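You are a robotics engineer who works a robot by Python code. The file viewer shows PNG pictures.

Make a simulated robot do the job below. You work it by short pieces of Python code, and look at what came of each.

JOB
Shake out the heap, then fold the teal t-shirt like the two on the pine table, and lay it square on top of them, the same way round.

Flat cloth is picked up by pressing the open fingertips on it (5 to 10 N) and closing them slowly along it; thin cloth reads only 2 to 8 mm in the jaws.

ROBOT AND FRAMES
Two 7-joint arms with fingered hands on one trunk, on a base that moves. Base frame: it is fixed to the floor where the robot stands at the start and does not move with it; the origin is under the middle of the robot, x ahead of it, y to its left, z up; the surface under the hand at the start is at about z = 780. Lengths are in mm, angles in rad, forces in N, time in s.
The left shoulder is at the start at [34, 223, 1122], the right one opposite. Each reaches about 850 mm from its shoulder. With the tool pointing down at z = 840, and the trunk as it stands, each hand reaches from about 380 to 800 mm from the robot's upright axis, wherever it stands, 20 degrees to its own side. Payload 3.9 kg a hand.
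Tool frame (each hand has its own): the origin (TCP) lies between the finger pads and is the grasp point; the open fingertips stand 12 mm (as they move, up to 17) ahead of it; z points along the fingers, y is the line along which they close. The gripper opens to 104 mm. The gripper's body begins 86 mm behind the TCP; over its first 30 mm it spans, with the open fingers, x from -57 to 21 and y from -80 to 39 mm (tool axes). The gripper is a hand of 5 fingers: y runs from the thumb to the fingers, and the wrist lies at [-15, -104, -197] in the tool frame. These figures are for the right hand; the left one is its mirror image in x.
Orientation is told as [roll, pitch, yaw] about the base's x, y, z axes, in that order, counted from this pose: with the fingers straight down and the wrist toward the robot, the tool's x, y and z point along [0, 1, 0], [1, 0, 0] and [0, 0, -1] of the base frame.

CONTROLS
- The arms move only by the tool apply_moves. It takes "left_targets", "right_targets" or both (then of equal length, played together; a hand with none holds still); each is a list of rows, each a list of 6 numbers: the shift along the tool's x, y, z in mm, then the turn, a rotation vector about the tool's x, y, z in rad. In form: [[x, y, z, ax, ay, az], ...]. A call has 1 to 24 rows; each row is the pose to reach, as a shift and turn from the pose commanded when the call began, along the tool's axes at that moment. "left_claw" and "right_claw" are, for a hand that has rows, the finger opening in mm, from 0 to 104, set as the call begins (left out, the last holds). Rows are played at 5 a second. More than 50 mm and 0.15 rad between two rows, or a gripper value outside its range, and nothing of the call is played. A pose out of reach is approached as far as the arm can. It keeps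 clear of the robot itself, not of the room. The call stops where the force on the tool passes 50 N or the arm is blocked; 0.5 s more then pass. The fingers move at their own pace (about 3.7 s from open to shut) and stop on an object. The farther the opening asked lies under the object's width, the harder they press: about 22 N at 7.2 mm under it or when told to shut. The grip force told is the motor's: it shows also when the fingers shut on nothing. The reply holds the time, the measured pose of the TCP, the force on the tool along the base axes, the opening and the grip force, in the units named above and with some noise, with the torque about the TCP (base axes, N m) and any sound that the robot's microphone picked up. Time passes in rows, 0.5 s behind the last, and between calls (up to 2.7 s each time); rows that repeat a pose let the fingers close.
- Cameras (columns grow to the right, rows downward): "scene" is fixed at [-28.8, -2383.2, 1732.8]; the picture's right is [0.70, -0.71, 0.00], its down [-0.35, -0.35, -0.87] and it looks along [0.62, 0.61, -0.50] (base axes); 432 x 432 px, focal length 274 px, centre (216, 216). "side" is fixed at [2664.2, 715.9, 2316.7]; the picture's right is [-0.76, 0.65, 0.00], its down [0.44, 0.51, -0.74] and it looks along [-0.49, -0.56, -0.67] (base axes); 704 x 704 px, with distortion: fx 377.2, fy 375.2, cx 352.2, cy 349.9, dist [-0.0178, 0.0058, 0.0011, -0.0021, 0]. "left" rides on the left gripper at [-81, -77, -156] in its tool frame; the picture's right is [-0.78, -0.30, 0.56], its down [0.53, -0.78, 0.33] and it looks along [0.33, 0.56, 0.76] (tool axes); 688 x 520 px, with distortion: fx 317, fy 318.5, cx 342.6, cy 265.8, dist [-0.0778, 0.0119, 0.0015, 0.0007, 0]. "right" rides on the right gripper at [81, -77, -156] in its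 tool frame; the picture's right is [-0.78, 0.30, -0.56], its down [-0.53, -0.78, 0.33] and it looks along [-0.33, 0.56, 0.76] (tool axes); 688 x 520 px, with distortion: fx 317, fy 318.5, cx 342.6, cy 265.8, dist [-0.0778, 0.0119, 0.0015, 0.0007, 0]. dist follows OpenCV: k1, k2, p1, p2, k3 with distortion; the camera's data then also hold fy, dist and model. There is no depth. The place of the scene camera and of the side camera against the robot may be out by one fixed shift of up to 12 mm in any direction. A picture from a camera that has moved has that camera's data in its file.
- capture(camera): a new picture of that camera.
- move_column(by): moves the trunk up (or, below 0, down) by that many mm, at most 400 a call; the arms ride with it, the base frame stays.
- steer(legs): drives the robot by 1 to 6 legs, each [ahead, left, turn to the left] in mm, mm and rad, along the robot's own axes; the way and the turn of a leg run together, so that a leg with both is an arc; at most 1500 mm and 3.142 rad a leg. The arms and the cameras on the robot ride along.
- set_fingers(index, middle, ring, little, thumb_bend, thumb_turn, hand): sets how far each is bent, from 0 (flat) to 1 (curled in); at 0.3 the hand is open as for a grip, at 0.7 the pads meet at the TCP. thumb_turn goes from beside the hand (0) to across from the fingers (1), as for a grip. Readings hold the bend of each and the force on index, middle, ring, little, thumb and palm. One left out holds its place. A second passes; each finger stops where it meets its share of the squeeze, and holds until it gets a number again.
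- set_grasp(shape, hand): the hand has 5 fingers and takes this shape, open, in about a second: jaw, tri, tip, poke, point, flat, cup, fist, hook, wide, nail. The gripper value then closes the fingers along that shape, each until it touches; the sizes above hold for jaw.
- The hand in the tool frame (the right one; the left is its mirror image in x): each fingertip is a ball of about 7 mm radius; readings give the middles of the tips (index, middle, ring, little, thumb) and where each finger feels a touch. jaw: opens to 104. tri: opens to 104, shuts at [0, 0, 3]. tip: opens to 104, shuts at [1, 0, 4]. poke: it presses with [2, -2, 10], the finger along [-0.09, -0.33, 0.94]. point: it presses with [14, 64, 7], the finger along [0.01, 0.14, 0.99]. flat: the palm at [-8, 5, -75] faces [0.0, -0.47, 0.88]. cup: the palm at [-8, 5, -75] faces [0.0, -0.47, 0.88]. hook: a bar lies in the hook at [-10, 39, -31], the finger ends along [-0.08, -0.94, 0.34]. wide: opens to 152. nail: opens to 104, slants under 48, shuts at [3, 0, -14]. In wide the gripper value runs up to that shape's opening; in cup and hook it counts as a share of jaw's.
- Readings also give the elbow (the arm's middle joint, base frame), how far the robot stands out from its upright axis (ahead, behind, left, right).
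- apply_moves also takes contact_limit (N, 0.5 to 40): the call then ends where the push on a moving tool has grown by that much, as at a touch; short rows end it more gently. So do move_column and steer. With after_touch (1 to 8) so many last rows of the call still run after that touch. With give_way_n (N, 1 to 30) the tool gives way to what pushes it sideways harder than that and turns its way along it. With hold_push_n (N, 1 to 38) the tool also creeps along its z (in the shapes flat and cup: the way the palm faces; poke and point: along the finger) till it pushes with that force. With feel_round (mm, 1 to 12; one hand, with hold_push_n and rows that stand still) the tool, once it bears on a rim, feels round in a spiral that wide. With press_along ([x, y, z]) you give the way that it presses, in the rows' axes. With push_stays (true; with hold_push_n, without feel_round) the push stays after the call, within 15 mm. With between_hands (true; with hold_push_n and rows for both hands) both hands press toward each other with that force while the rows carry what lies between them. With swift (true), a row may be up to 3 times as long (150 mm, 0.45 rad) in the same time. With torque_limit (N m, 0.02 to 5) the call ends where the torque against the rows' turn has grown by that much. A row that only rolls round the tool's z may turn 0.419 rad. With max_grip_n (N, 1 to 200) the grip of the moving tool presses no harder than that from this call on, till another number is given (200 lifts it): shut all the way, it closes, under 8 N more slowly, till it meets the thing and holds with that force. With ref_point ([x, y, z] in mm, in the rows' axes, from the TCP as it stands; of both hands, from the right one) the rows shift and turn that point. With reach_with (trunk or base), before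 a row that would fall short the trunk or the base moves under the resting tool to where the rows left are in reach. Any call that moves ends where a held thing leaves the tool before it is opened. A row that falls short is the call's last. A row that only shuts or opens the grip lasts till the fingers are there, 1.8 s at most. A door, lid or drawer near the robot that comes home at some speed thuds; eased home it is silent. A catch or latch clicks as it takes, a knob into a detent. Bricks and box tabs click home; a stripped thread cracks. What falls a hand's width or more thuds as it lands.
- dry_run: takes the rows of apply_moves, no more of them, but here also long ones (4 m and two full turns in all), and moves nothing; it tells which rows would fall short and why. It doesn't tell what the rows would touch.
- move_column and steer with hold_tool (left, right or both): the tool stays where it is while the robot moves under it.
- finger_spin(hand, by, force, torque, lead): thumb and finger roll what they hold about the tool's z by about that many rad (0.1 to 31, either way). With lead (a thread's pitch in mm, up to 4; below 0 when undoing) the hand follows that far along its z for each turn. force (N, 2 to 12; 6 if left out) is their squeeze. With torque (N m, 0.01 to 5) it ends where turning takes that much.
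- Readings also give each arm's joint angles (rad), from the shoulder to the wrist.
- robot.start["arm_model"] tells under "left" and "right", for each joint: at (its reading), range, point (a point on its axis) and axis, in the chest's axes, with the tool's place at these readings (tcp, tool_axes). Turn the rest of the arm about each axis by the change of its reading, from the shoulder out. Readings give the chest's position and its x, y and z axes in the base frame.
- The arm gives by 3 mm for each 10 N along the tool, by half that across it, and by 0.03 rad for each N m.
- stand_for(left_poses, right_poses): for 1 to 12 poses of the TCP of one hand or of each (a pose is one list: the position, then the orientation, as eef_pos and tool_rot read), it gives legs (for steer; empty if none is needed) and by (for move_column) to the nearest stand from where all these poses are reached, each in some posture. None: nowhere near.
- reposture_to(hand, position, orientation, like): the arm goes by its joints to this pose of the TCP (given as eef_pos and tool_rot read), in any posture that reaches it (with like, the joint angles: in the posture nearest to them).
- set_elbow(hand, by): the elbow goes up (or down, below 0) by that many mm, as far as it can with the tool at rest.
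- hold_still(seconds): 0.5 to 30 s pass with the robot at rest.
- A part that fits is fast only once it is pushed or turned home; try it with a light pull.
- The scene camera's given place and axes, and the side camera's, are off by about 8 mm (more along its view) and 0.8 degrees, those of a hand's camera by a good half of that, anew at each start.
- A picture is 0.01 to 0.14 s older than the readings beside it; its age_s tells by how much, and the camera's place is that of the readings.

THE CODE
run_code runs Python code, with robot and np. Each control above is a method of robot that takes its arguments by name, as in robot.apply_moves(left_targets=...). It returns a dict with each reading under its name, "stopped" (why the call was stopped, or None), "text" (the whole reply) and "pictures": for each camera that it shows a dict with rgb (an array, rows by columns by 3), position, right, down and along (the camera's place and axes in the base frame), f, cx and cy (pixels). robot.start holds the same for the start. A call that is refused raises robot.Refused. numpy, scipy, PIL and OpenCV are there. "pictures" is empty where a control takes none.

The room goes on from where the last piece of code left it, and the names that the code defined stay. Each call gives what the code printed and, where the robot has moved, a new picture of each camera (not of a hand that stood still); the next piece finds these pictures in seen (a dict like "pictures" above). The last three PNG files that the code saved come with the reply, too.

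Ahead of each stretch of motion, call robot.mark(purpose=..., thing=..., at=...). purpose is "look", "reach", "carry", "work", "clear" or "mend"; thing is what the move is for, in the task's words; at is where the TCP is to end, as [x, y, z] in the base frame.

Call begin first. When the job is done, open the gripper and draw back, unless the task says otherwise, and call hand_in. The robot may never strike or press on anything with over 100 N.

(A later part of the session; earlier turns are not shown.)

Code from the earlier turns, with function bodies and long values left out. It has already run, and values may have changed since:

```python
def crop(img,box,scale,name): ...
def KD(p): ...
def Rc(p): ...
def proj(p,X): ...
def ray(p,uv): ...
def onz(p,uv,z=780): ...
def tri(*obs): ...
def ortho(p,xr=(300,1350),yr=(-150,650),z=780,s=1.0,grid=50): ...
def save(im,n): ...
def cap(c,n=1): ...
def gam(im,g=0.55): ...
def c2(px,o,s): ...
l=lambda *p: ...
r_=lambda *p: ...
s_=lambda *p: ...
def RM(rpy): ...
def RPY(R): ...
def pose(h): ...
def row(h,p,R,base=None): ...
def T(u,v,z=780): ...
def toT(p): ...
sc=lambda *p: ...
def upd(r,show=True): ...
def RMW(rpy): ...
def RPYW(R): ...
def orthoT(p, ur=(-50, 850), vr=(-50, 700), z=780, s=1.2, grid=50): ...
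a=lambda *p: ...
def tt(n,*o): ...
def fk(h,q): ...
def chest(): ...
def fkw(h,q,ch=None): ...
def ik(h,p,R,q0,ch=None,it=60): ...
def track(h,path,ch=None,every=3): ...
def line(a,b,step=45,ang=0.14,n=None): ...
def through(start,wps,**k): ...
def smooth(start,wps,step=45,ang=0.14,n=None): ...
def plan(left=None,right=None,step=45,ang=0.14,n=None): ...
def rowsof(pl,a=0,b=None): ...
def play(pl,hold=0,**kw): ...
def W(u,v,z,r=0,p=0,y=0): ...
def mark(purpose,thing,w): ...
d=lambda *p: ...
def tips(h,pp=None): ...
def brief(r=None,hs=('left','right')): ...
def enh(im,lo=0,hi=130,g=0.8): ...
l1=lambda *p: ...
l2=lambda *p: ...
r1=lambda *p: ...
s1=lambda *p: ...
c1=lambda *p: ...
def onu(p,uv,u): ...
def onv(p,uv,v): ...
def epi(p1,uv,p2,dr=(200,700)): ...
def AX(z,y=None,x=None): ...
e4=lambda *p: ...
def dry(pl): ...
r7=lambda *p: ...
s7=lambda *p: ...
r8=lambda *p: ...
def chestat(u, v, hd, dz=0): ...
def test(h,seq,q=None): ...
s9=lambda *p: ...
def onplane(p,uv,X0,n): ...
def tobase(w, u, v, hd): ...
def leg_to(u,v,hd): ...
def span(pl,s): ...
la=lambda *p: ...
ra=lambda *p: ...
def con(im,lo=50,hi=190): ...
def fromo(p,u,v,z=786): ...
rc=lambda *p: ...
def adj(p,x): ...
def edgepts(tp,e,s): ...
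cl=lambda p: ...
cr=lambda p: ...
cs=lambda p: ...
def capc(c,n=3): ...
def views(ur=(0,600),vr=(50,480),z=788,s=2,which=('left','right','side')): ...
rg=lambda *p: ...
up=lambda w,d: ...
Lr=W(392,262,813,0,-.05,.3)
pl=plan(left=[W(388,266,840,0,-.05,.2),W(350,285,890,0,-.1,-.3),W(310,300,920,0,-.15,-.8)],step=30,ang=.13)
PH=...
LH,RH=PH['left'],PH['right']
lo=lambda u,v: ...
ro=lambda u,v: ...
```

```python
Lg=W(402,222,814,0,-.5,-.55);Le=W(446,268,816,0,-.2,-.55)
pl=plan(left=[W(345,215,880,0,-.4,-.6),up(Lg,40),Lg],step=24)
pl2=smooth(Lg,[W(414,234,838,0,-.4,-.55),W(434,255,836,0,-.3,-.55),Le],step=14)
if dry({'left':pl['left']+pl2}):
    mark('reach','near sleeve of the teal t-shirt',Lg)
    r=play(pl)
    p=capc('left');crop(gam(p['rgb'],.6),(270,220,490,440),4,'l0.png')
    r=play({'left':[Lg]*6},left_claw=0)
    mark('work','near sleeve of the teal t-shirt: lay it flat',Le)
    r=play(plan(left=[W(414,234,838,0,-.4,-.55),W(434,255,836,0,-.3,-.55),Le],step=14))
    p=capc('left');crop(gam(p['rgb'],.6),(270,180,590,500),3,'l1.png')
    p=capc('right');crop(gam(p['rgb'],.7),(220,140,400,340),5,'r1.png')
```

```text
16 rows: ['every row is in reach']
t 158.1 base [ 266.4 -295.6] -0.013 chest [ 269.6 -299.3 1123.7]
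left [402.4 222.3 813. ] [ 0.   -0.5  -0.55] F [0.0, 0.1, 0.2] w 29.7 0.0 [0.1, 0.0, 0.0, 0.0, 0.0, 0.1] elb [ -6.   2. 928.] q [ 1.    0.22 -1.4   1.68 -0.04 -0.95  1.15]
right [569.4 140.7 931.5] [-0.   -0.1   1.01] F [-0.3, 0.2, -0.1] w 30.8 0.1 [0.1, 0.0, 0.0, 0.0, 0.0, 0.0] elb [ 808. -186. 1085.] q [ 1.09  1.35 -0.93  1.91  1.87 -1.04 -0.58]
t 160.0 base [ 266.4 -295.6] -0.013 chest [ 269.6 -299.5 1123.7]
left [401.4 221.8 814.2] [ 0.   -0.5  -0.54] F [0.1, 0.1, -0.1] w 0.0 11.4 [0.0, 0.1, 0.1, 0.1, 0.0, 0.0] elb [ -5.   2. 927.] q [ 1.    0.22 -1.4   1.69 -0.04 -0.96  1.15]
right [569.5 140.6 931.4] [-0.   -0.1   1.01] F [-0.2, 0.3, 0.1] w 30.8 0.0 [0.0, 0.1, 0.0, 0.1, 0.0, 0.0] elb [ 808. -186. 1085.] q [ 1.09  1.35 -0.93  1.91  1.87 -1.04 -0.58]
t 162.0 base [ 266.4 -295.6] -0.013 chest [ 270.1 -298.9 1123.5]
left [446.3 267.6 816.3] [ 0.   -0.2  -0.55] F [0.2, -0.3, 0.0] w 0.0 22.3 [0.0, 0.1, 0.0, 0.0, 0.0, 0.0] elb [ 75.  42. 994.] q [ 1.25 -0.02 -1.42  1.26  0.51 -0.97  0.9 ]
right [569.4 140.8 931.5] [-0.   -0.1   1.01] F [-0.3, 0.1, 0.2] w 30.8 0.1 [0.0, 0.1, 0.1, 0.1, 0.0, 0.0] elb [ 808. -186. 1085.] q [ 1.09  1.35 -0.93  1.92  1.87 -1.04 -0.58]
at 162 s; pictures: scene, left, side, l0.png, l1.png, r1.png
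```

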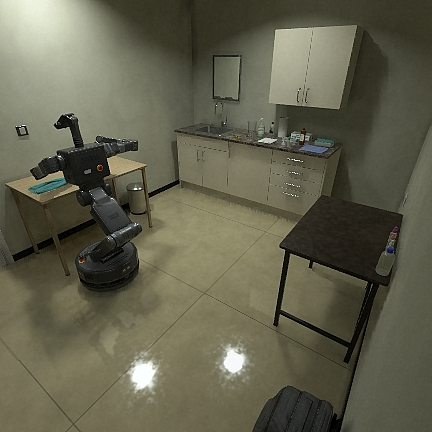

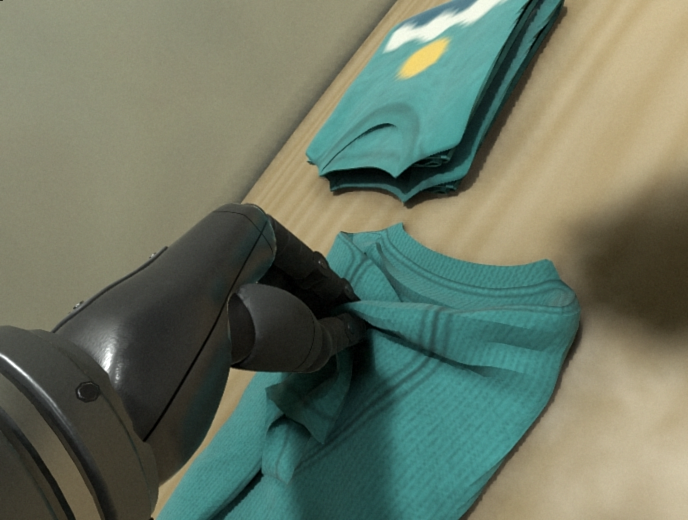

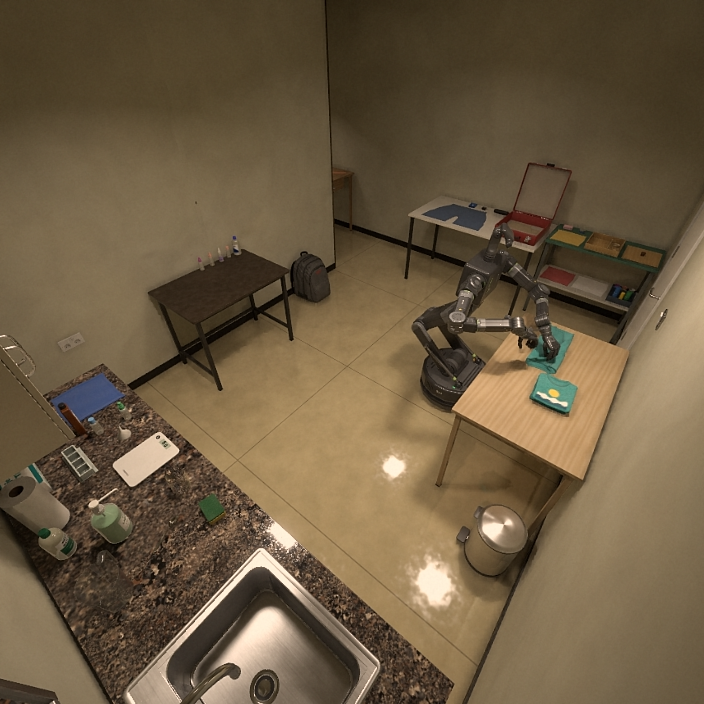

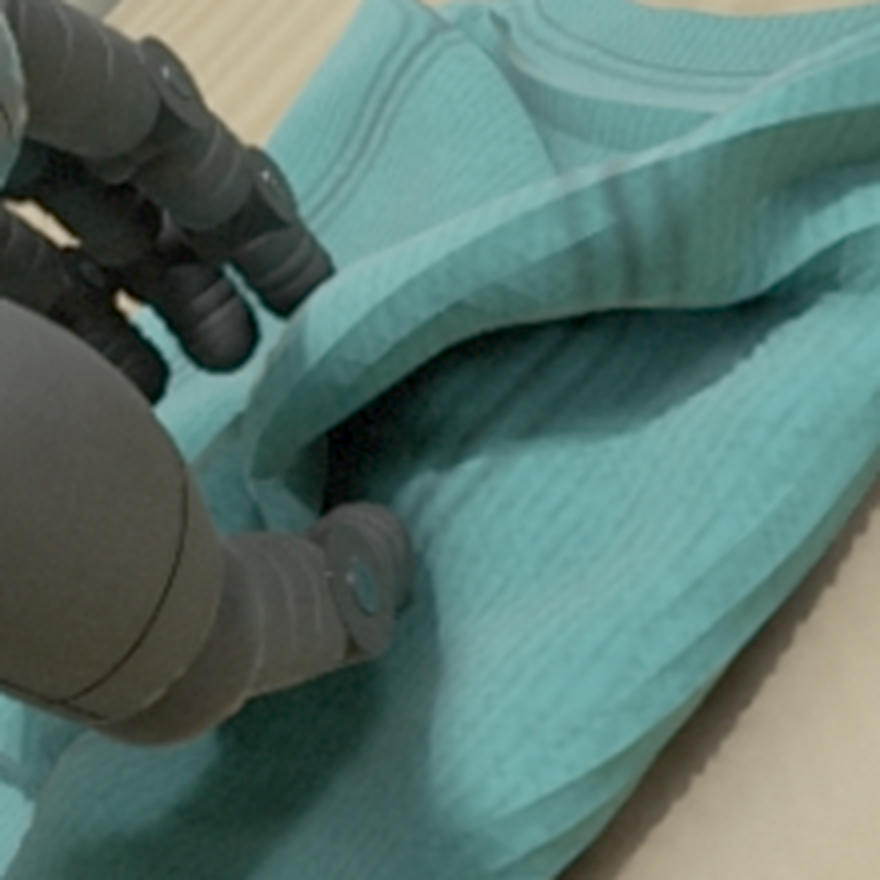

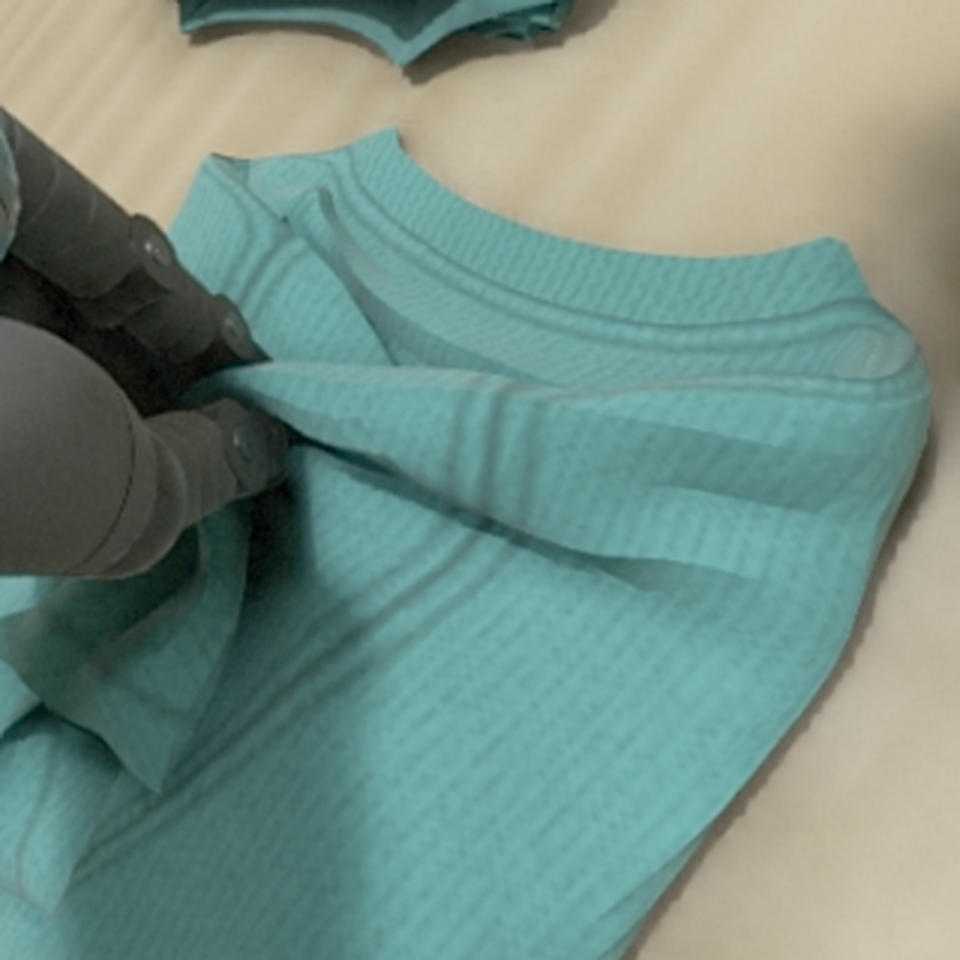

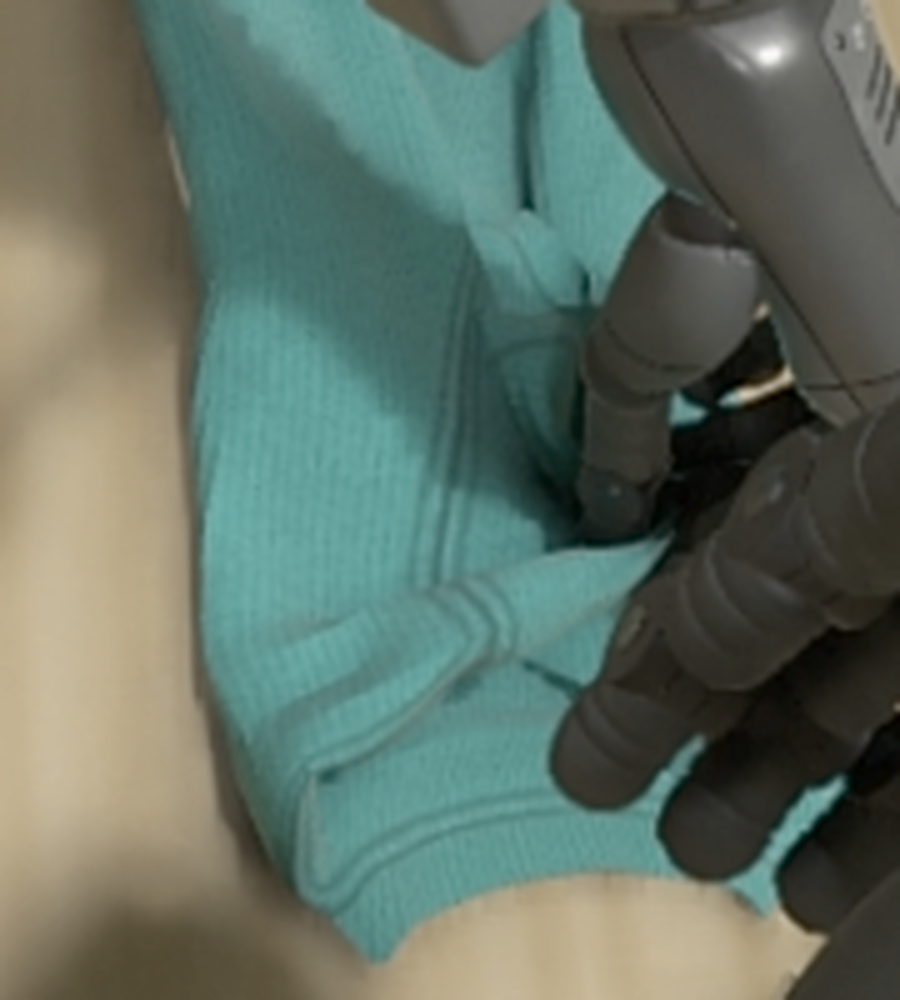

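```python
Lr=W(460,261,811,0,-.05,-.6)
r=play(plan(left=[Lr],step=9))
mark('clear','near sleeve of the teal t-shirt',W(440,300,900))
r=play({'left':[Lr]*3},left_claw=30)
pl=plan(left=[W(463,264,840,0,-.05,-.6),W(440,285,885,0,-.1,-.8),W(415,305,905,0,-.1,-1.0)],step=26,ang=.12)
if dry(pl):
    mark('reach','far shoulder of the teal t-shirt',W(495,325,795))
    r=play(pl)
    PI={c:capc(c,4) for c in ['left','right','side']}
    save(orthoT(PI['left'],ur=(250,600),vr=(80,400),z=793,s=3),'l1.png')
    save(orthoT(PI['right'],ur=(20,600),vr=(80,400),z=793,s=2.2),'r1.png')
    crop(enh(PI['side']['rgb'],0,190),(400,220,600,420),5.5,'s1.png')
```

```text
t 163.1 base [ 266.4 -295.6] -0.013 chest [ 270.3 -299.4 1124.6]
left [460.6 260.9 811.6] [ 0.   -0.05 -0.6 ] F [-0.1, -0.4, 0.1] w 0.0 22.1 [0.1, 0.0, 0.1, 0.0, 0.0, 0.0] elb [ 106.   47. 1021.] q [ 1.33 -0.12 -1.47  1.08  0.78 -0.98  0.74]
right [569.6 140.6 931.2] [-0.  -0.1  1. ] F [-0.2, 0.2, 0.3] w 30.8 0.1 [0.1, 0.0, 0.0, 0.0, 0.1, 0.1] elb [ 808. -186. 1086.] q [ 1.09  1.35 -0.93  1.92  1.87 -1.04 -0.58]
t 164.2 base [ 266.4 -295.6] -0.013 chest [ 270.2 -299.4 1124.6]
left [459.8 260.7 810.3] [-0.   -0.05 -0.6 ] F [0.2, -0.1, -0.3] w 30.8 0.1 [0.0, 0.0, 0.1, 0.0, 0.0, 0.0] elb [ 105.   47. 1020.] q [ 1.33 -0.12 -1.47  1.09  0.77 -0.98  0.75]
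right [569.6 140.6 931.4] [-0.   -0.1   1.01] F [-0.3, 0.3, 0.2] w 30.8 0.1 [0.1, 0.0, 0.0, 0.0, 0.0, 0.0] elb [ 808. -186. 1086.] q [ 1.09  1.35 -0.93  1.92  1.87 -1.04 -0.58]
5 rows: ['every row is in reach']
t 165.8 base [ 266.4 -295.6] -0.013 chest [ 269.7 -298.9 1124.3]
left [414.9 305.2 905.6] [ 0.   -0.09 -1.  ] F [0.5, -0.1, -0.7] w 30.8 0.1 [0.0, 0.0, 0.0, 0.1, 0.1, 0.1] elb [  61.   65. 1075.] q [ 1.5   0.02 -1.38  1.02  1.36 -0.9  -0.02]
right [569.5 140.7 931.3] [-0.  -0.1  1. ] F [-0.4, 0.3, 0.6] w 30.8 0.0 [0.1, 0.0, 0.0, 0.1, 0.1, 0.0] elb [ 808. -186. 1086.] q [ 1.09  1.35 -0.93  1.92  1.87 -1.04 -0.58]
at 166 s; pictures: scene, left, side, l1.png, r1.png, s1.png
```

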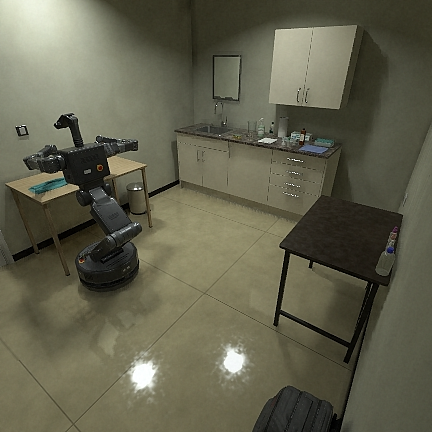

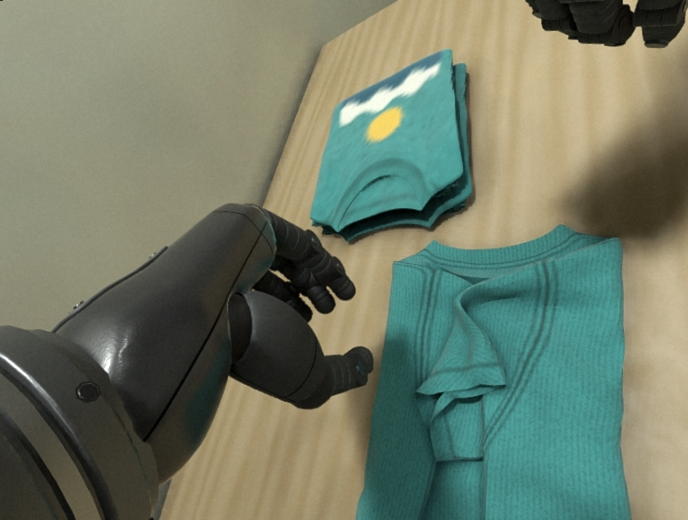

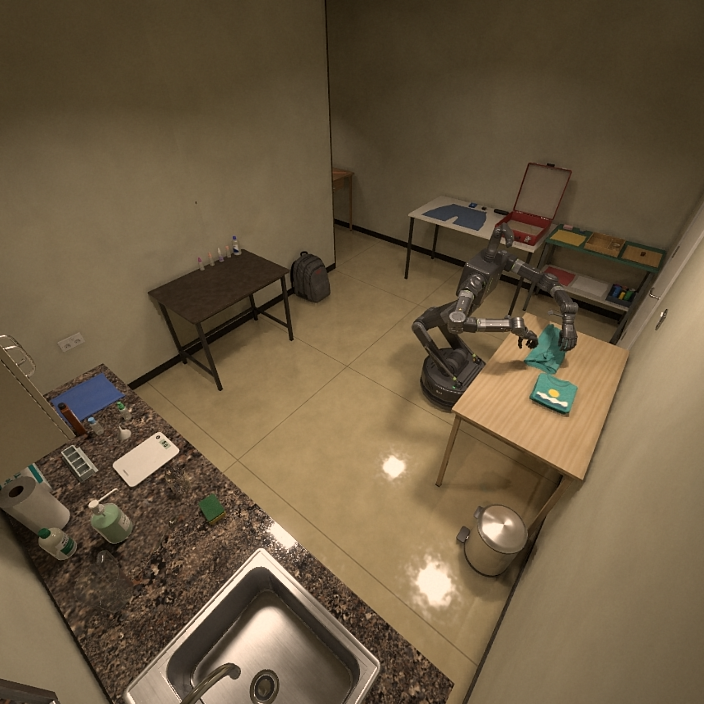

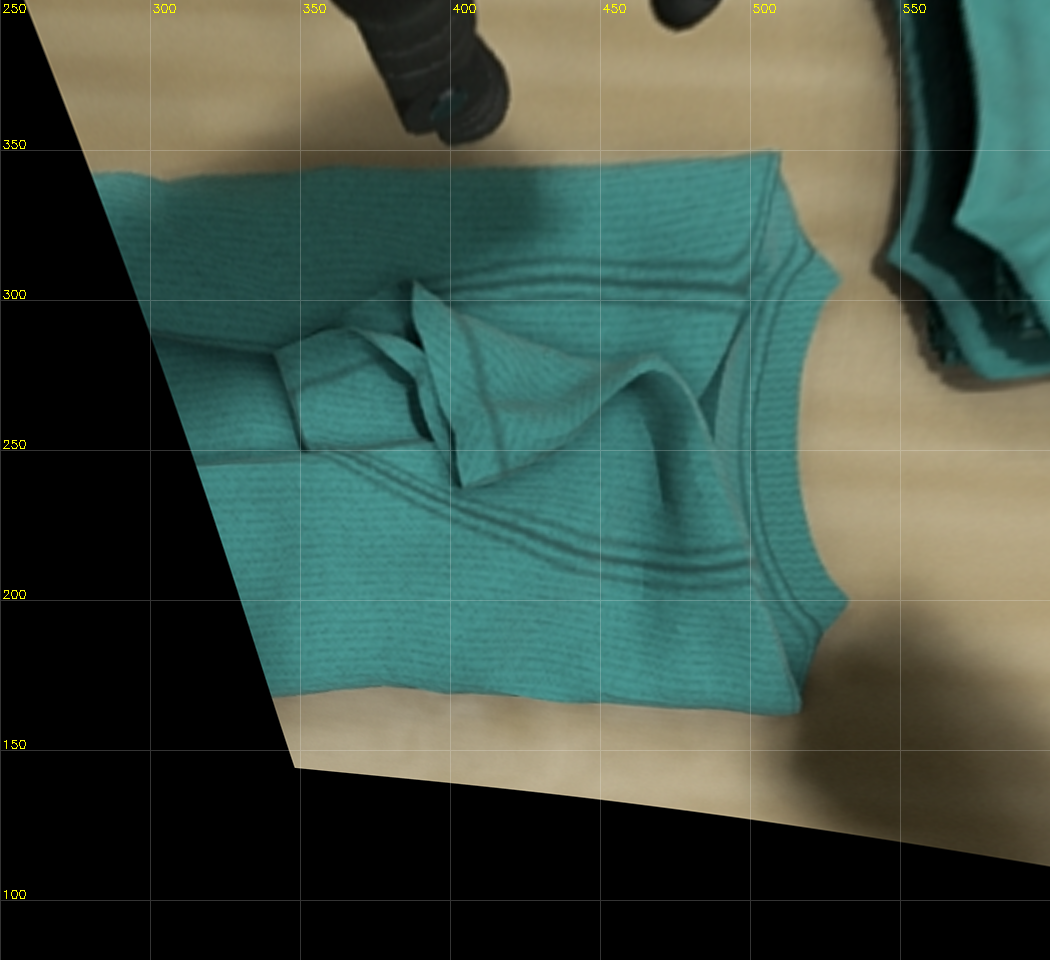

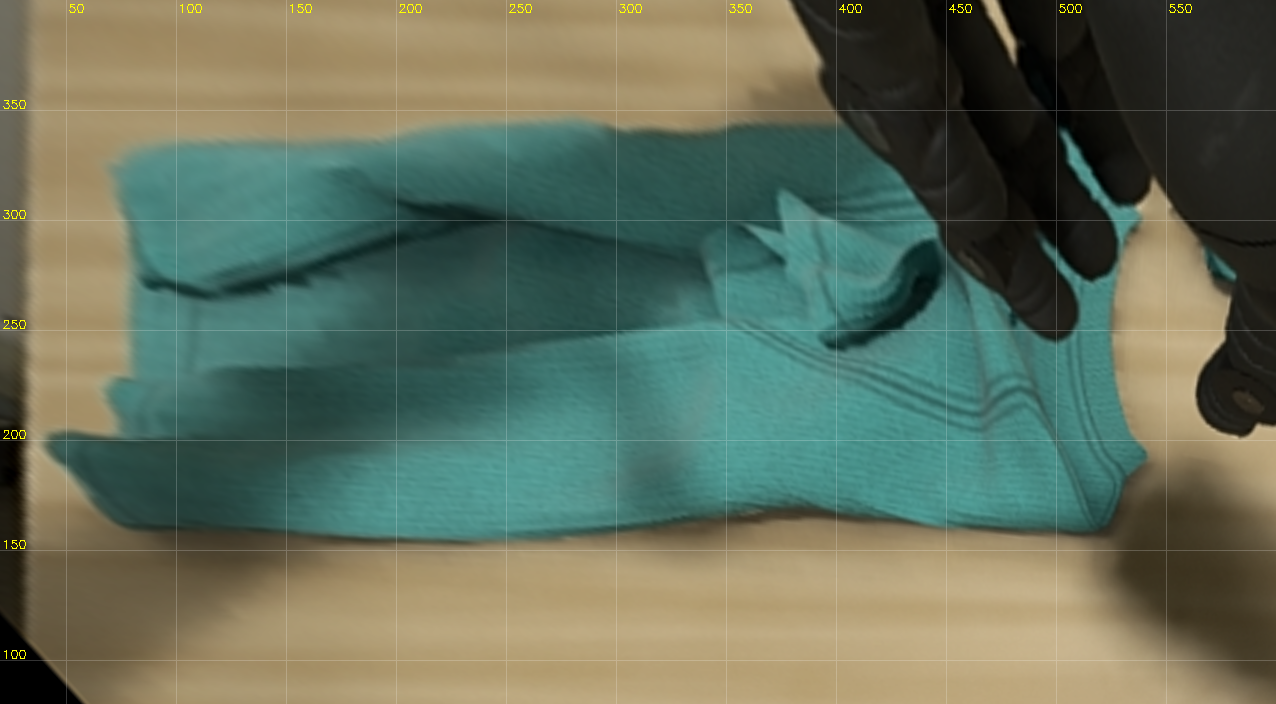

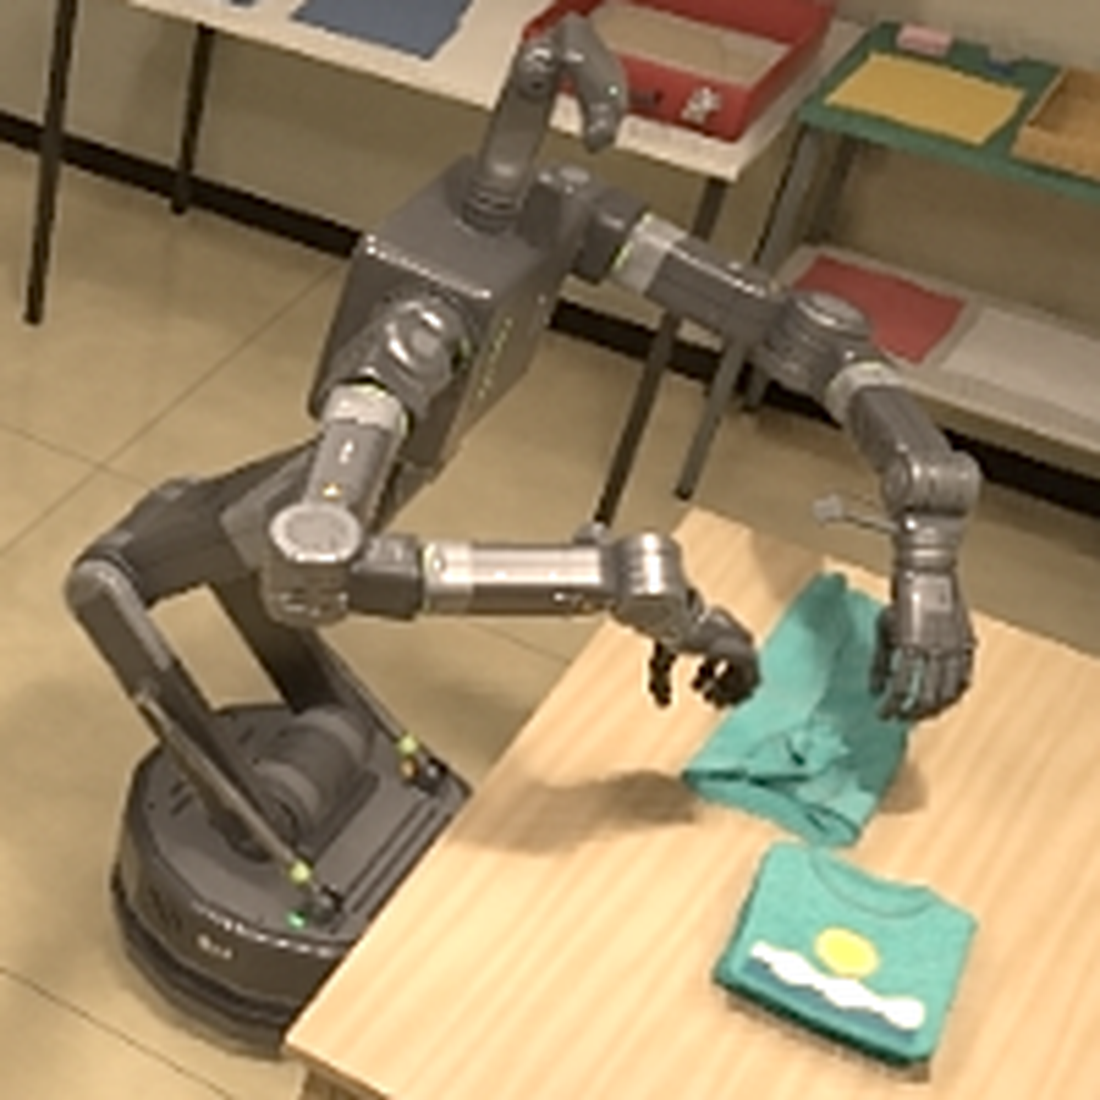

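```python
brief()
P=views((0,850),(80,560),795,1.2,('left','right','side'))
```

```text
t 165.8 base [ 266.4 -295.6] -0.013 chest [ 269.7 -298.9 1124.3]
left [414.9 305.2 905.6] [ 0.   -0.09 -1.  ] F [0.5, -0.1, -0.7] w 30.8 0.1 [0.0, 0.0, 0.0, 0.1, 0.1, 0.1] elb [  61.   65. 1075.] q [ 1.5   0.02 -1.38  1.02  1.36 -0.9  -0.02]
right [569.5 140.7 931.3] [-0.  -0.1  1. ] F [-0.4, 0.3, 0.6] w 30.8 0.0 [0.1, 0.0, 0.0, 0.1, 0.1, 0.0] elb [ 808. -186. 1086.] q [ 1.09  1.35 -0.93  1.92  1.87 -1.04 -0.58]
at 166 s; pictures: left.png, right.png, side.png
```

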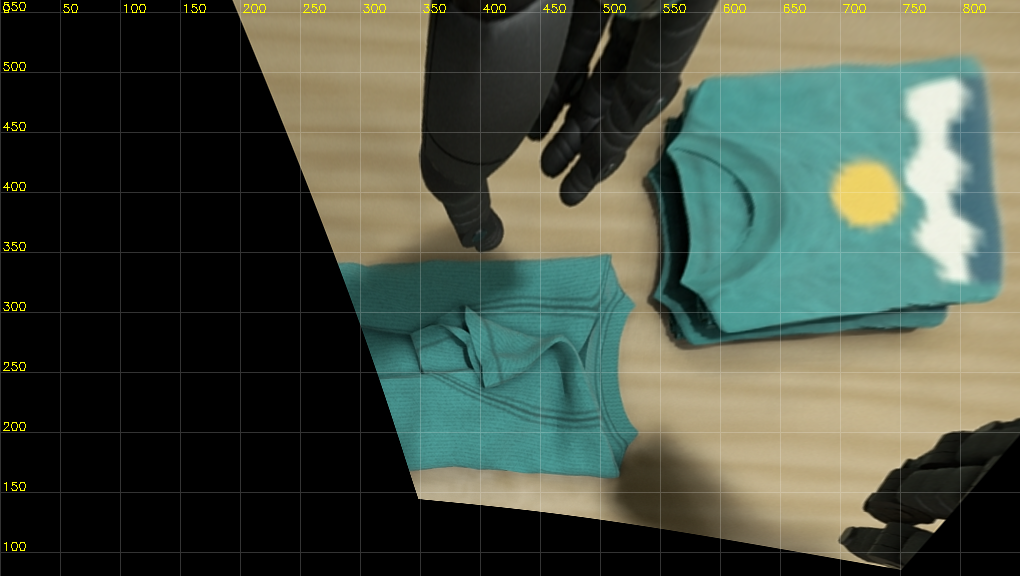

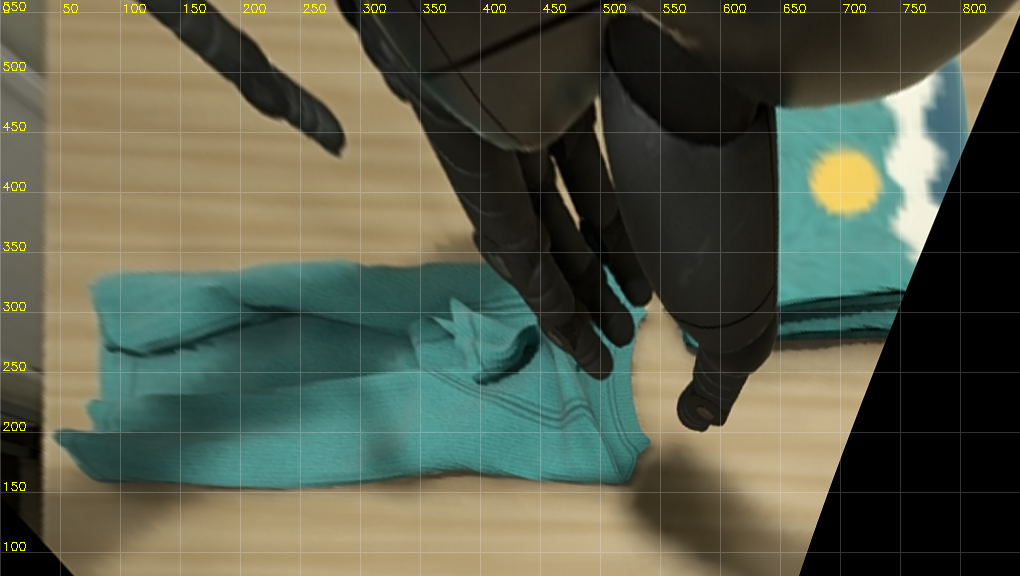

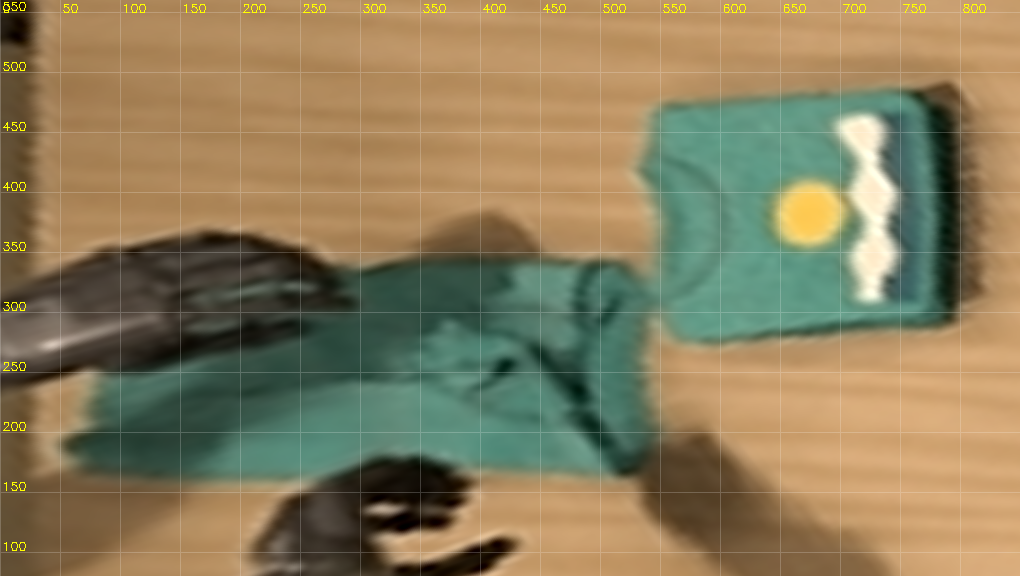

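```python
from PIL import Image
save(P['right']['rgb'],'r.png'); save(P['left']['rgb'],'l.png')
Ps=capc('scene',4)
for n,p in (('side',P['side']),('scene',Ps),('right',P['right'])):
    print(n,[np.round(proj(p,T(u,v,790))) for u,v in ((60,150),(60,330),(520,160),(520,340))])
save(P['side']['rgb'],'s.png')
```

```text
side [array([546., 323.]), array([574., 333.]), array([523., 360.]), array([554., 374.])]
scene [array([ 36., 193.]), array([ 26., 188.]), array([ 87., 176.]), array([ 76., 172.])]
right [array([223.,  24.]), array([319.,  71.]), array([261., 314.]), array([389., 309.])]
at 166 s; pictures: r.png, l.png, s.png
```

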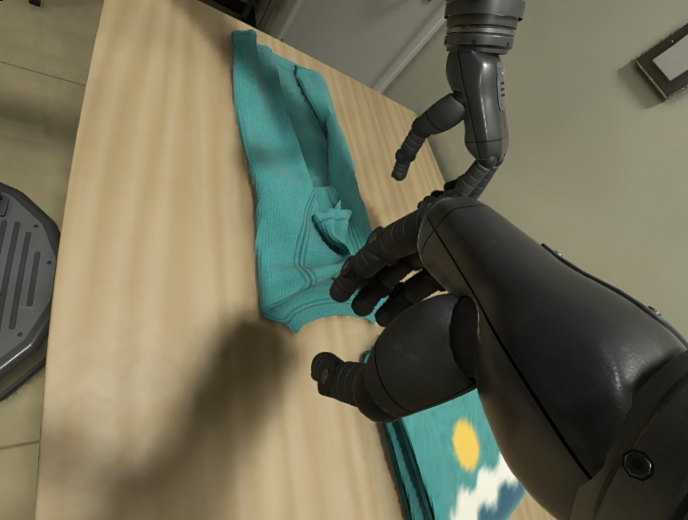

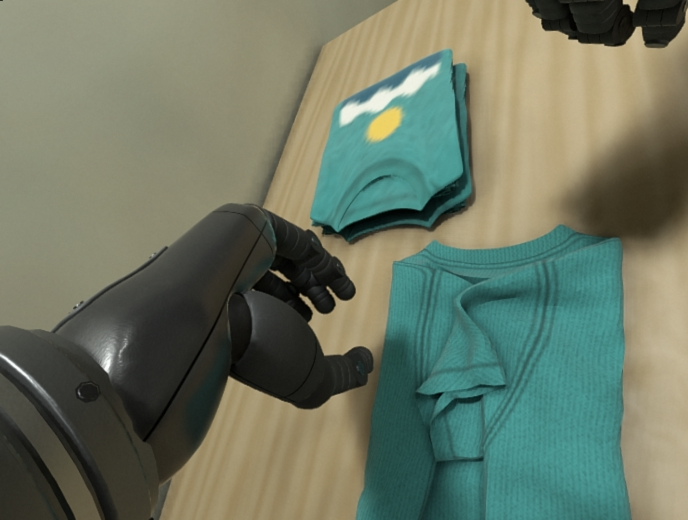

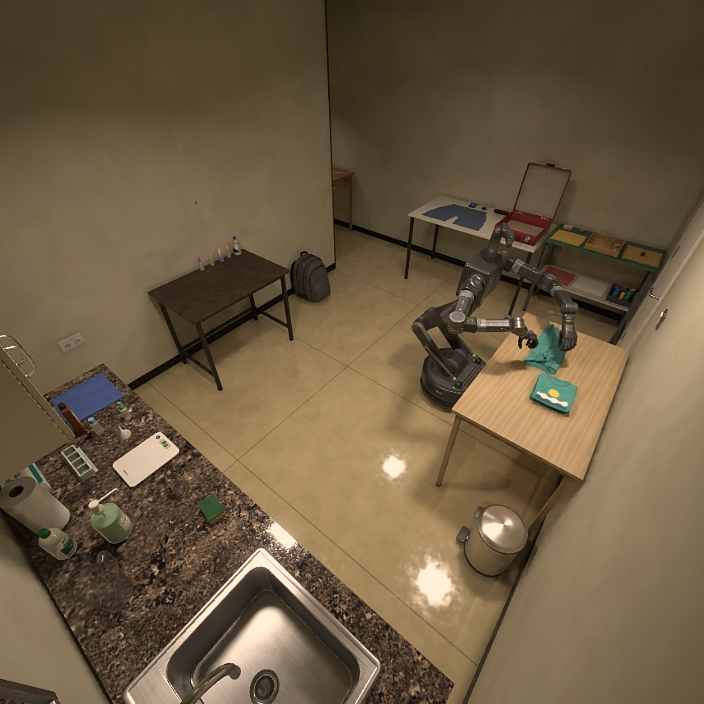

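```python
crop(gam(P['right']['rgb'],0.7) if True else P['right']['rgb'],(215,10,365,150),6,'a.png')
crop(gam(Ps['rgb'],0.7),(10,140,130,220),8,'b.png')
crop(gam(P['side']['rgb'],0.7),(505,310,595,420),8,'c.png')
```

```text
at 166 s; pictures: a.png, b.png, c.png
```

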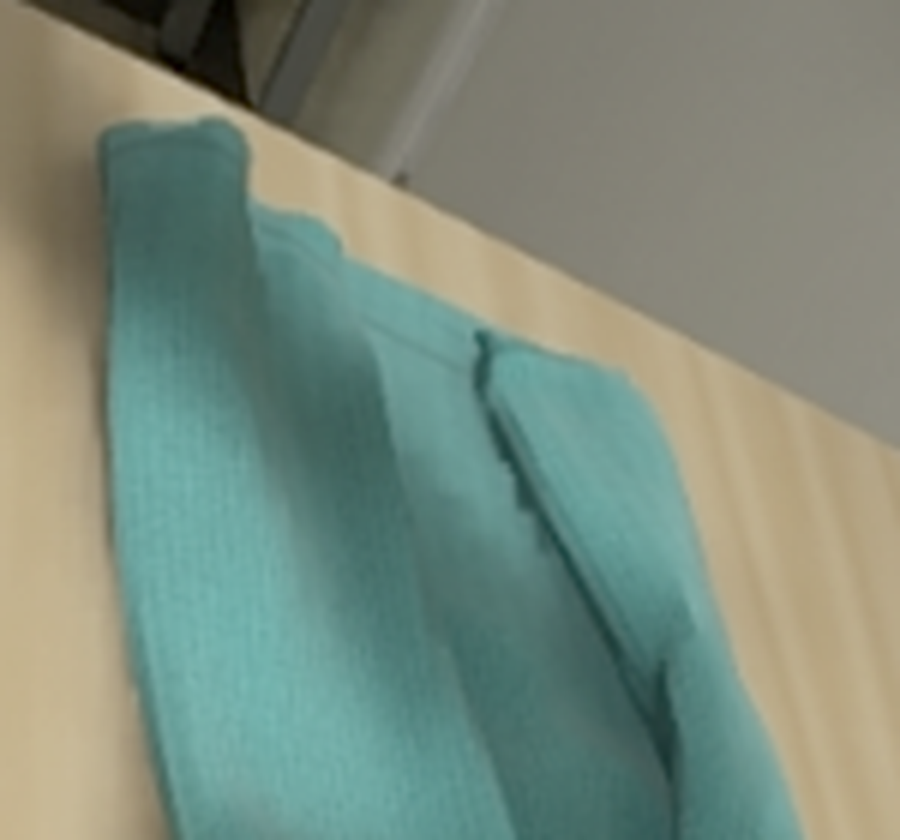

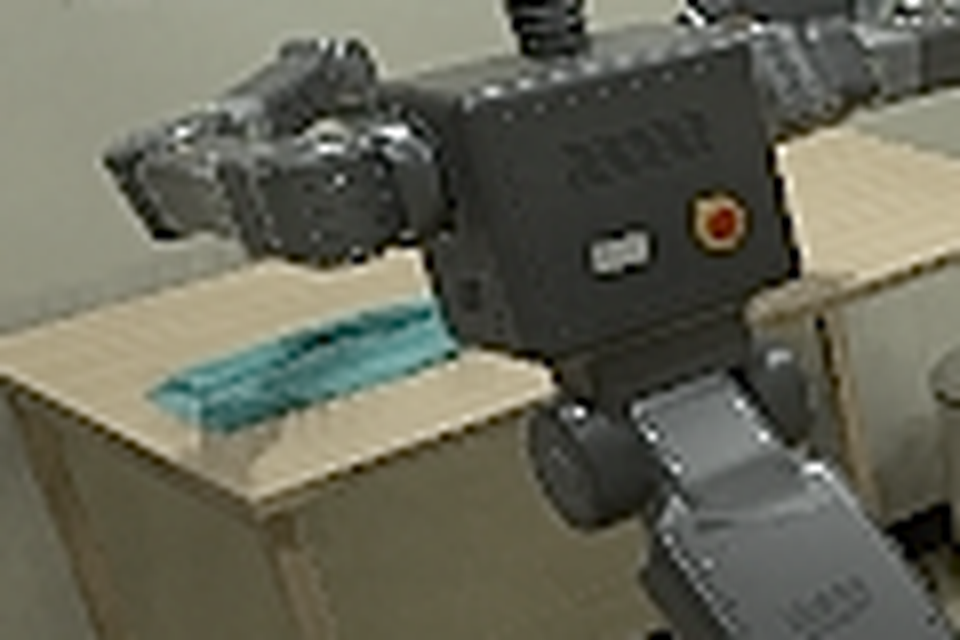

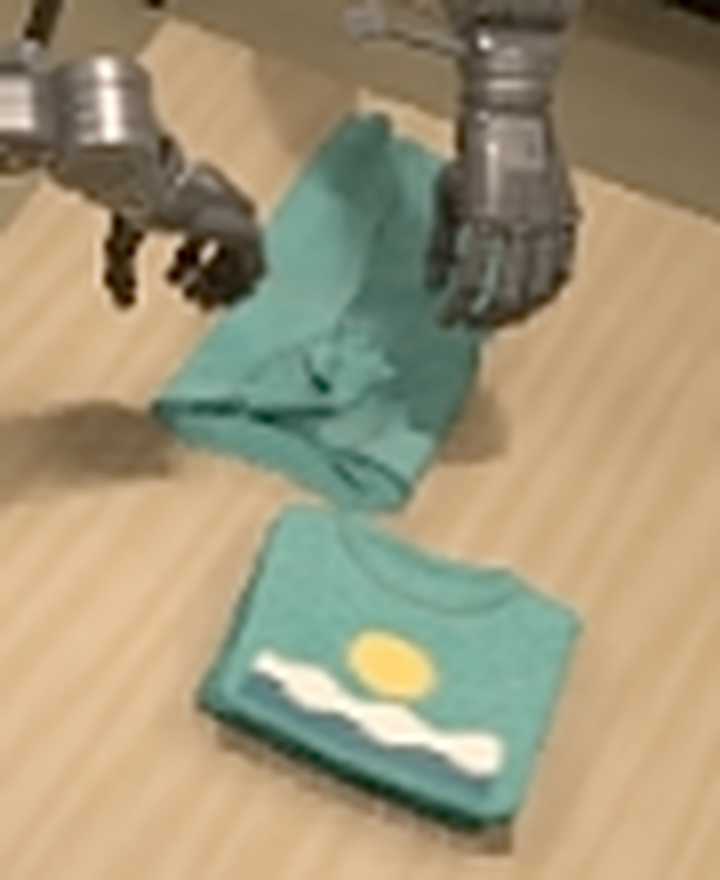

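```python
Pl=capc('left',10)
crop(gam(Pl['rgb'],0.5),(295,35,485,255),5,'a.png')
Pr=capc('right',10)
crop(gam(Pr['rgb'],0.5),(350,330,540,520),5,'b.png')
crop(gam(Pl['rgb'],0.7),(350,210,650,520),3,'c.png')
```

```text
at 166 s; pictures: a.png, b.png, c.png
```

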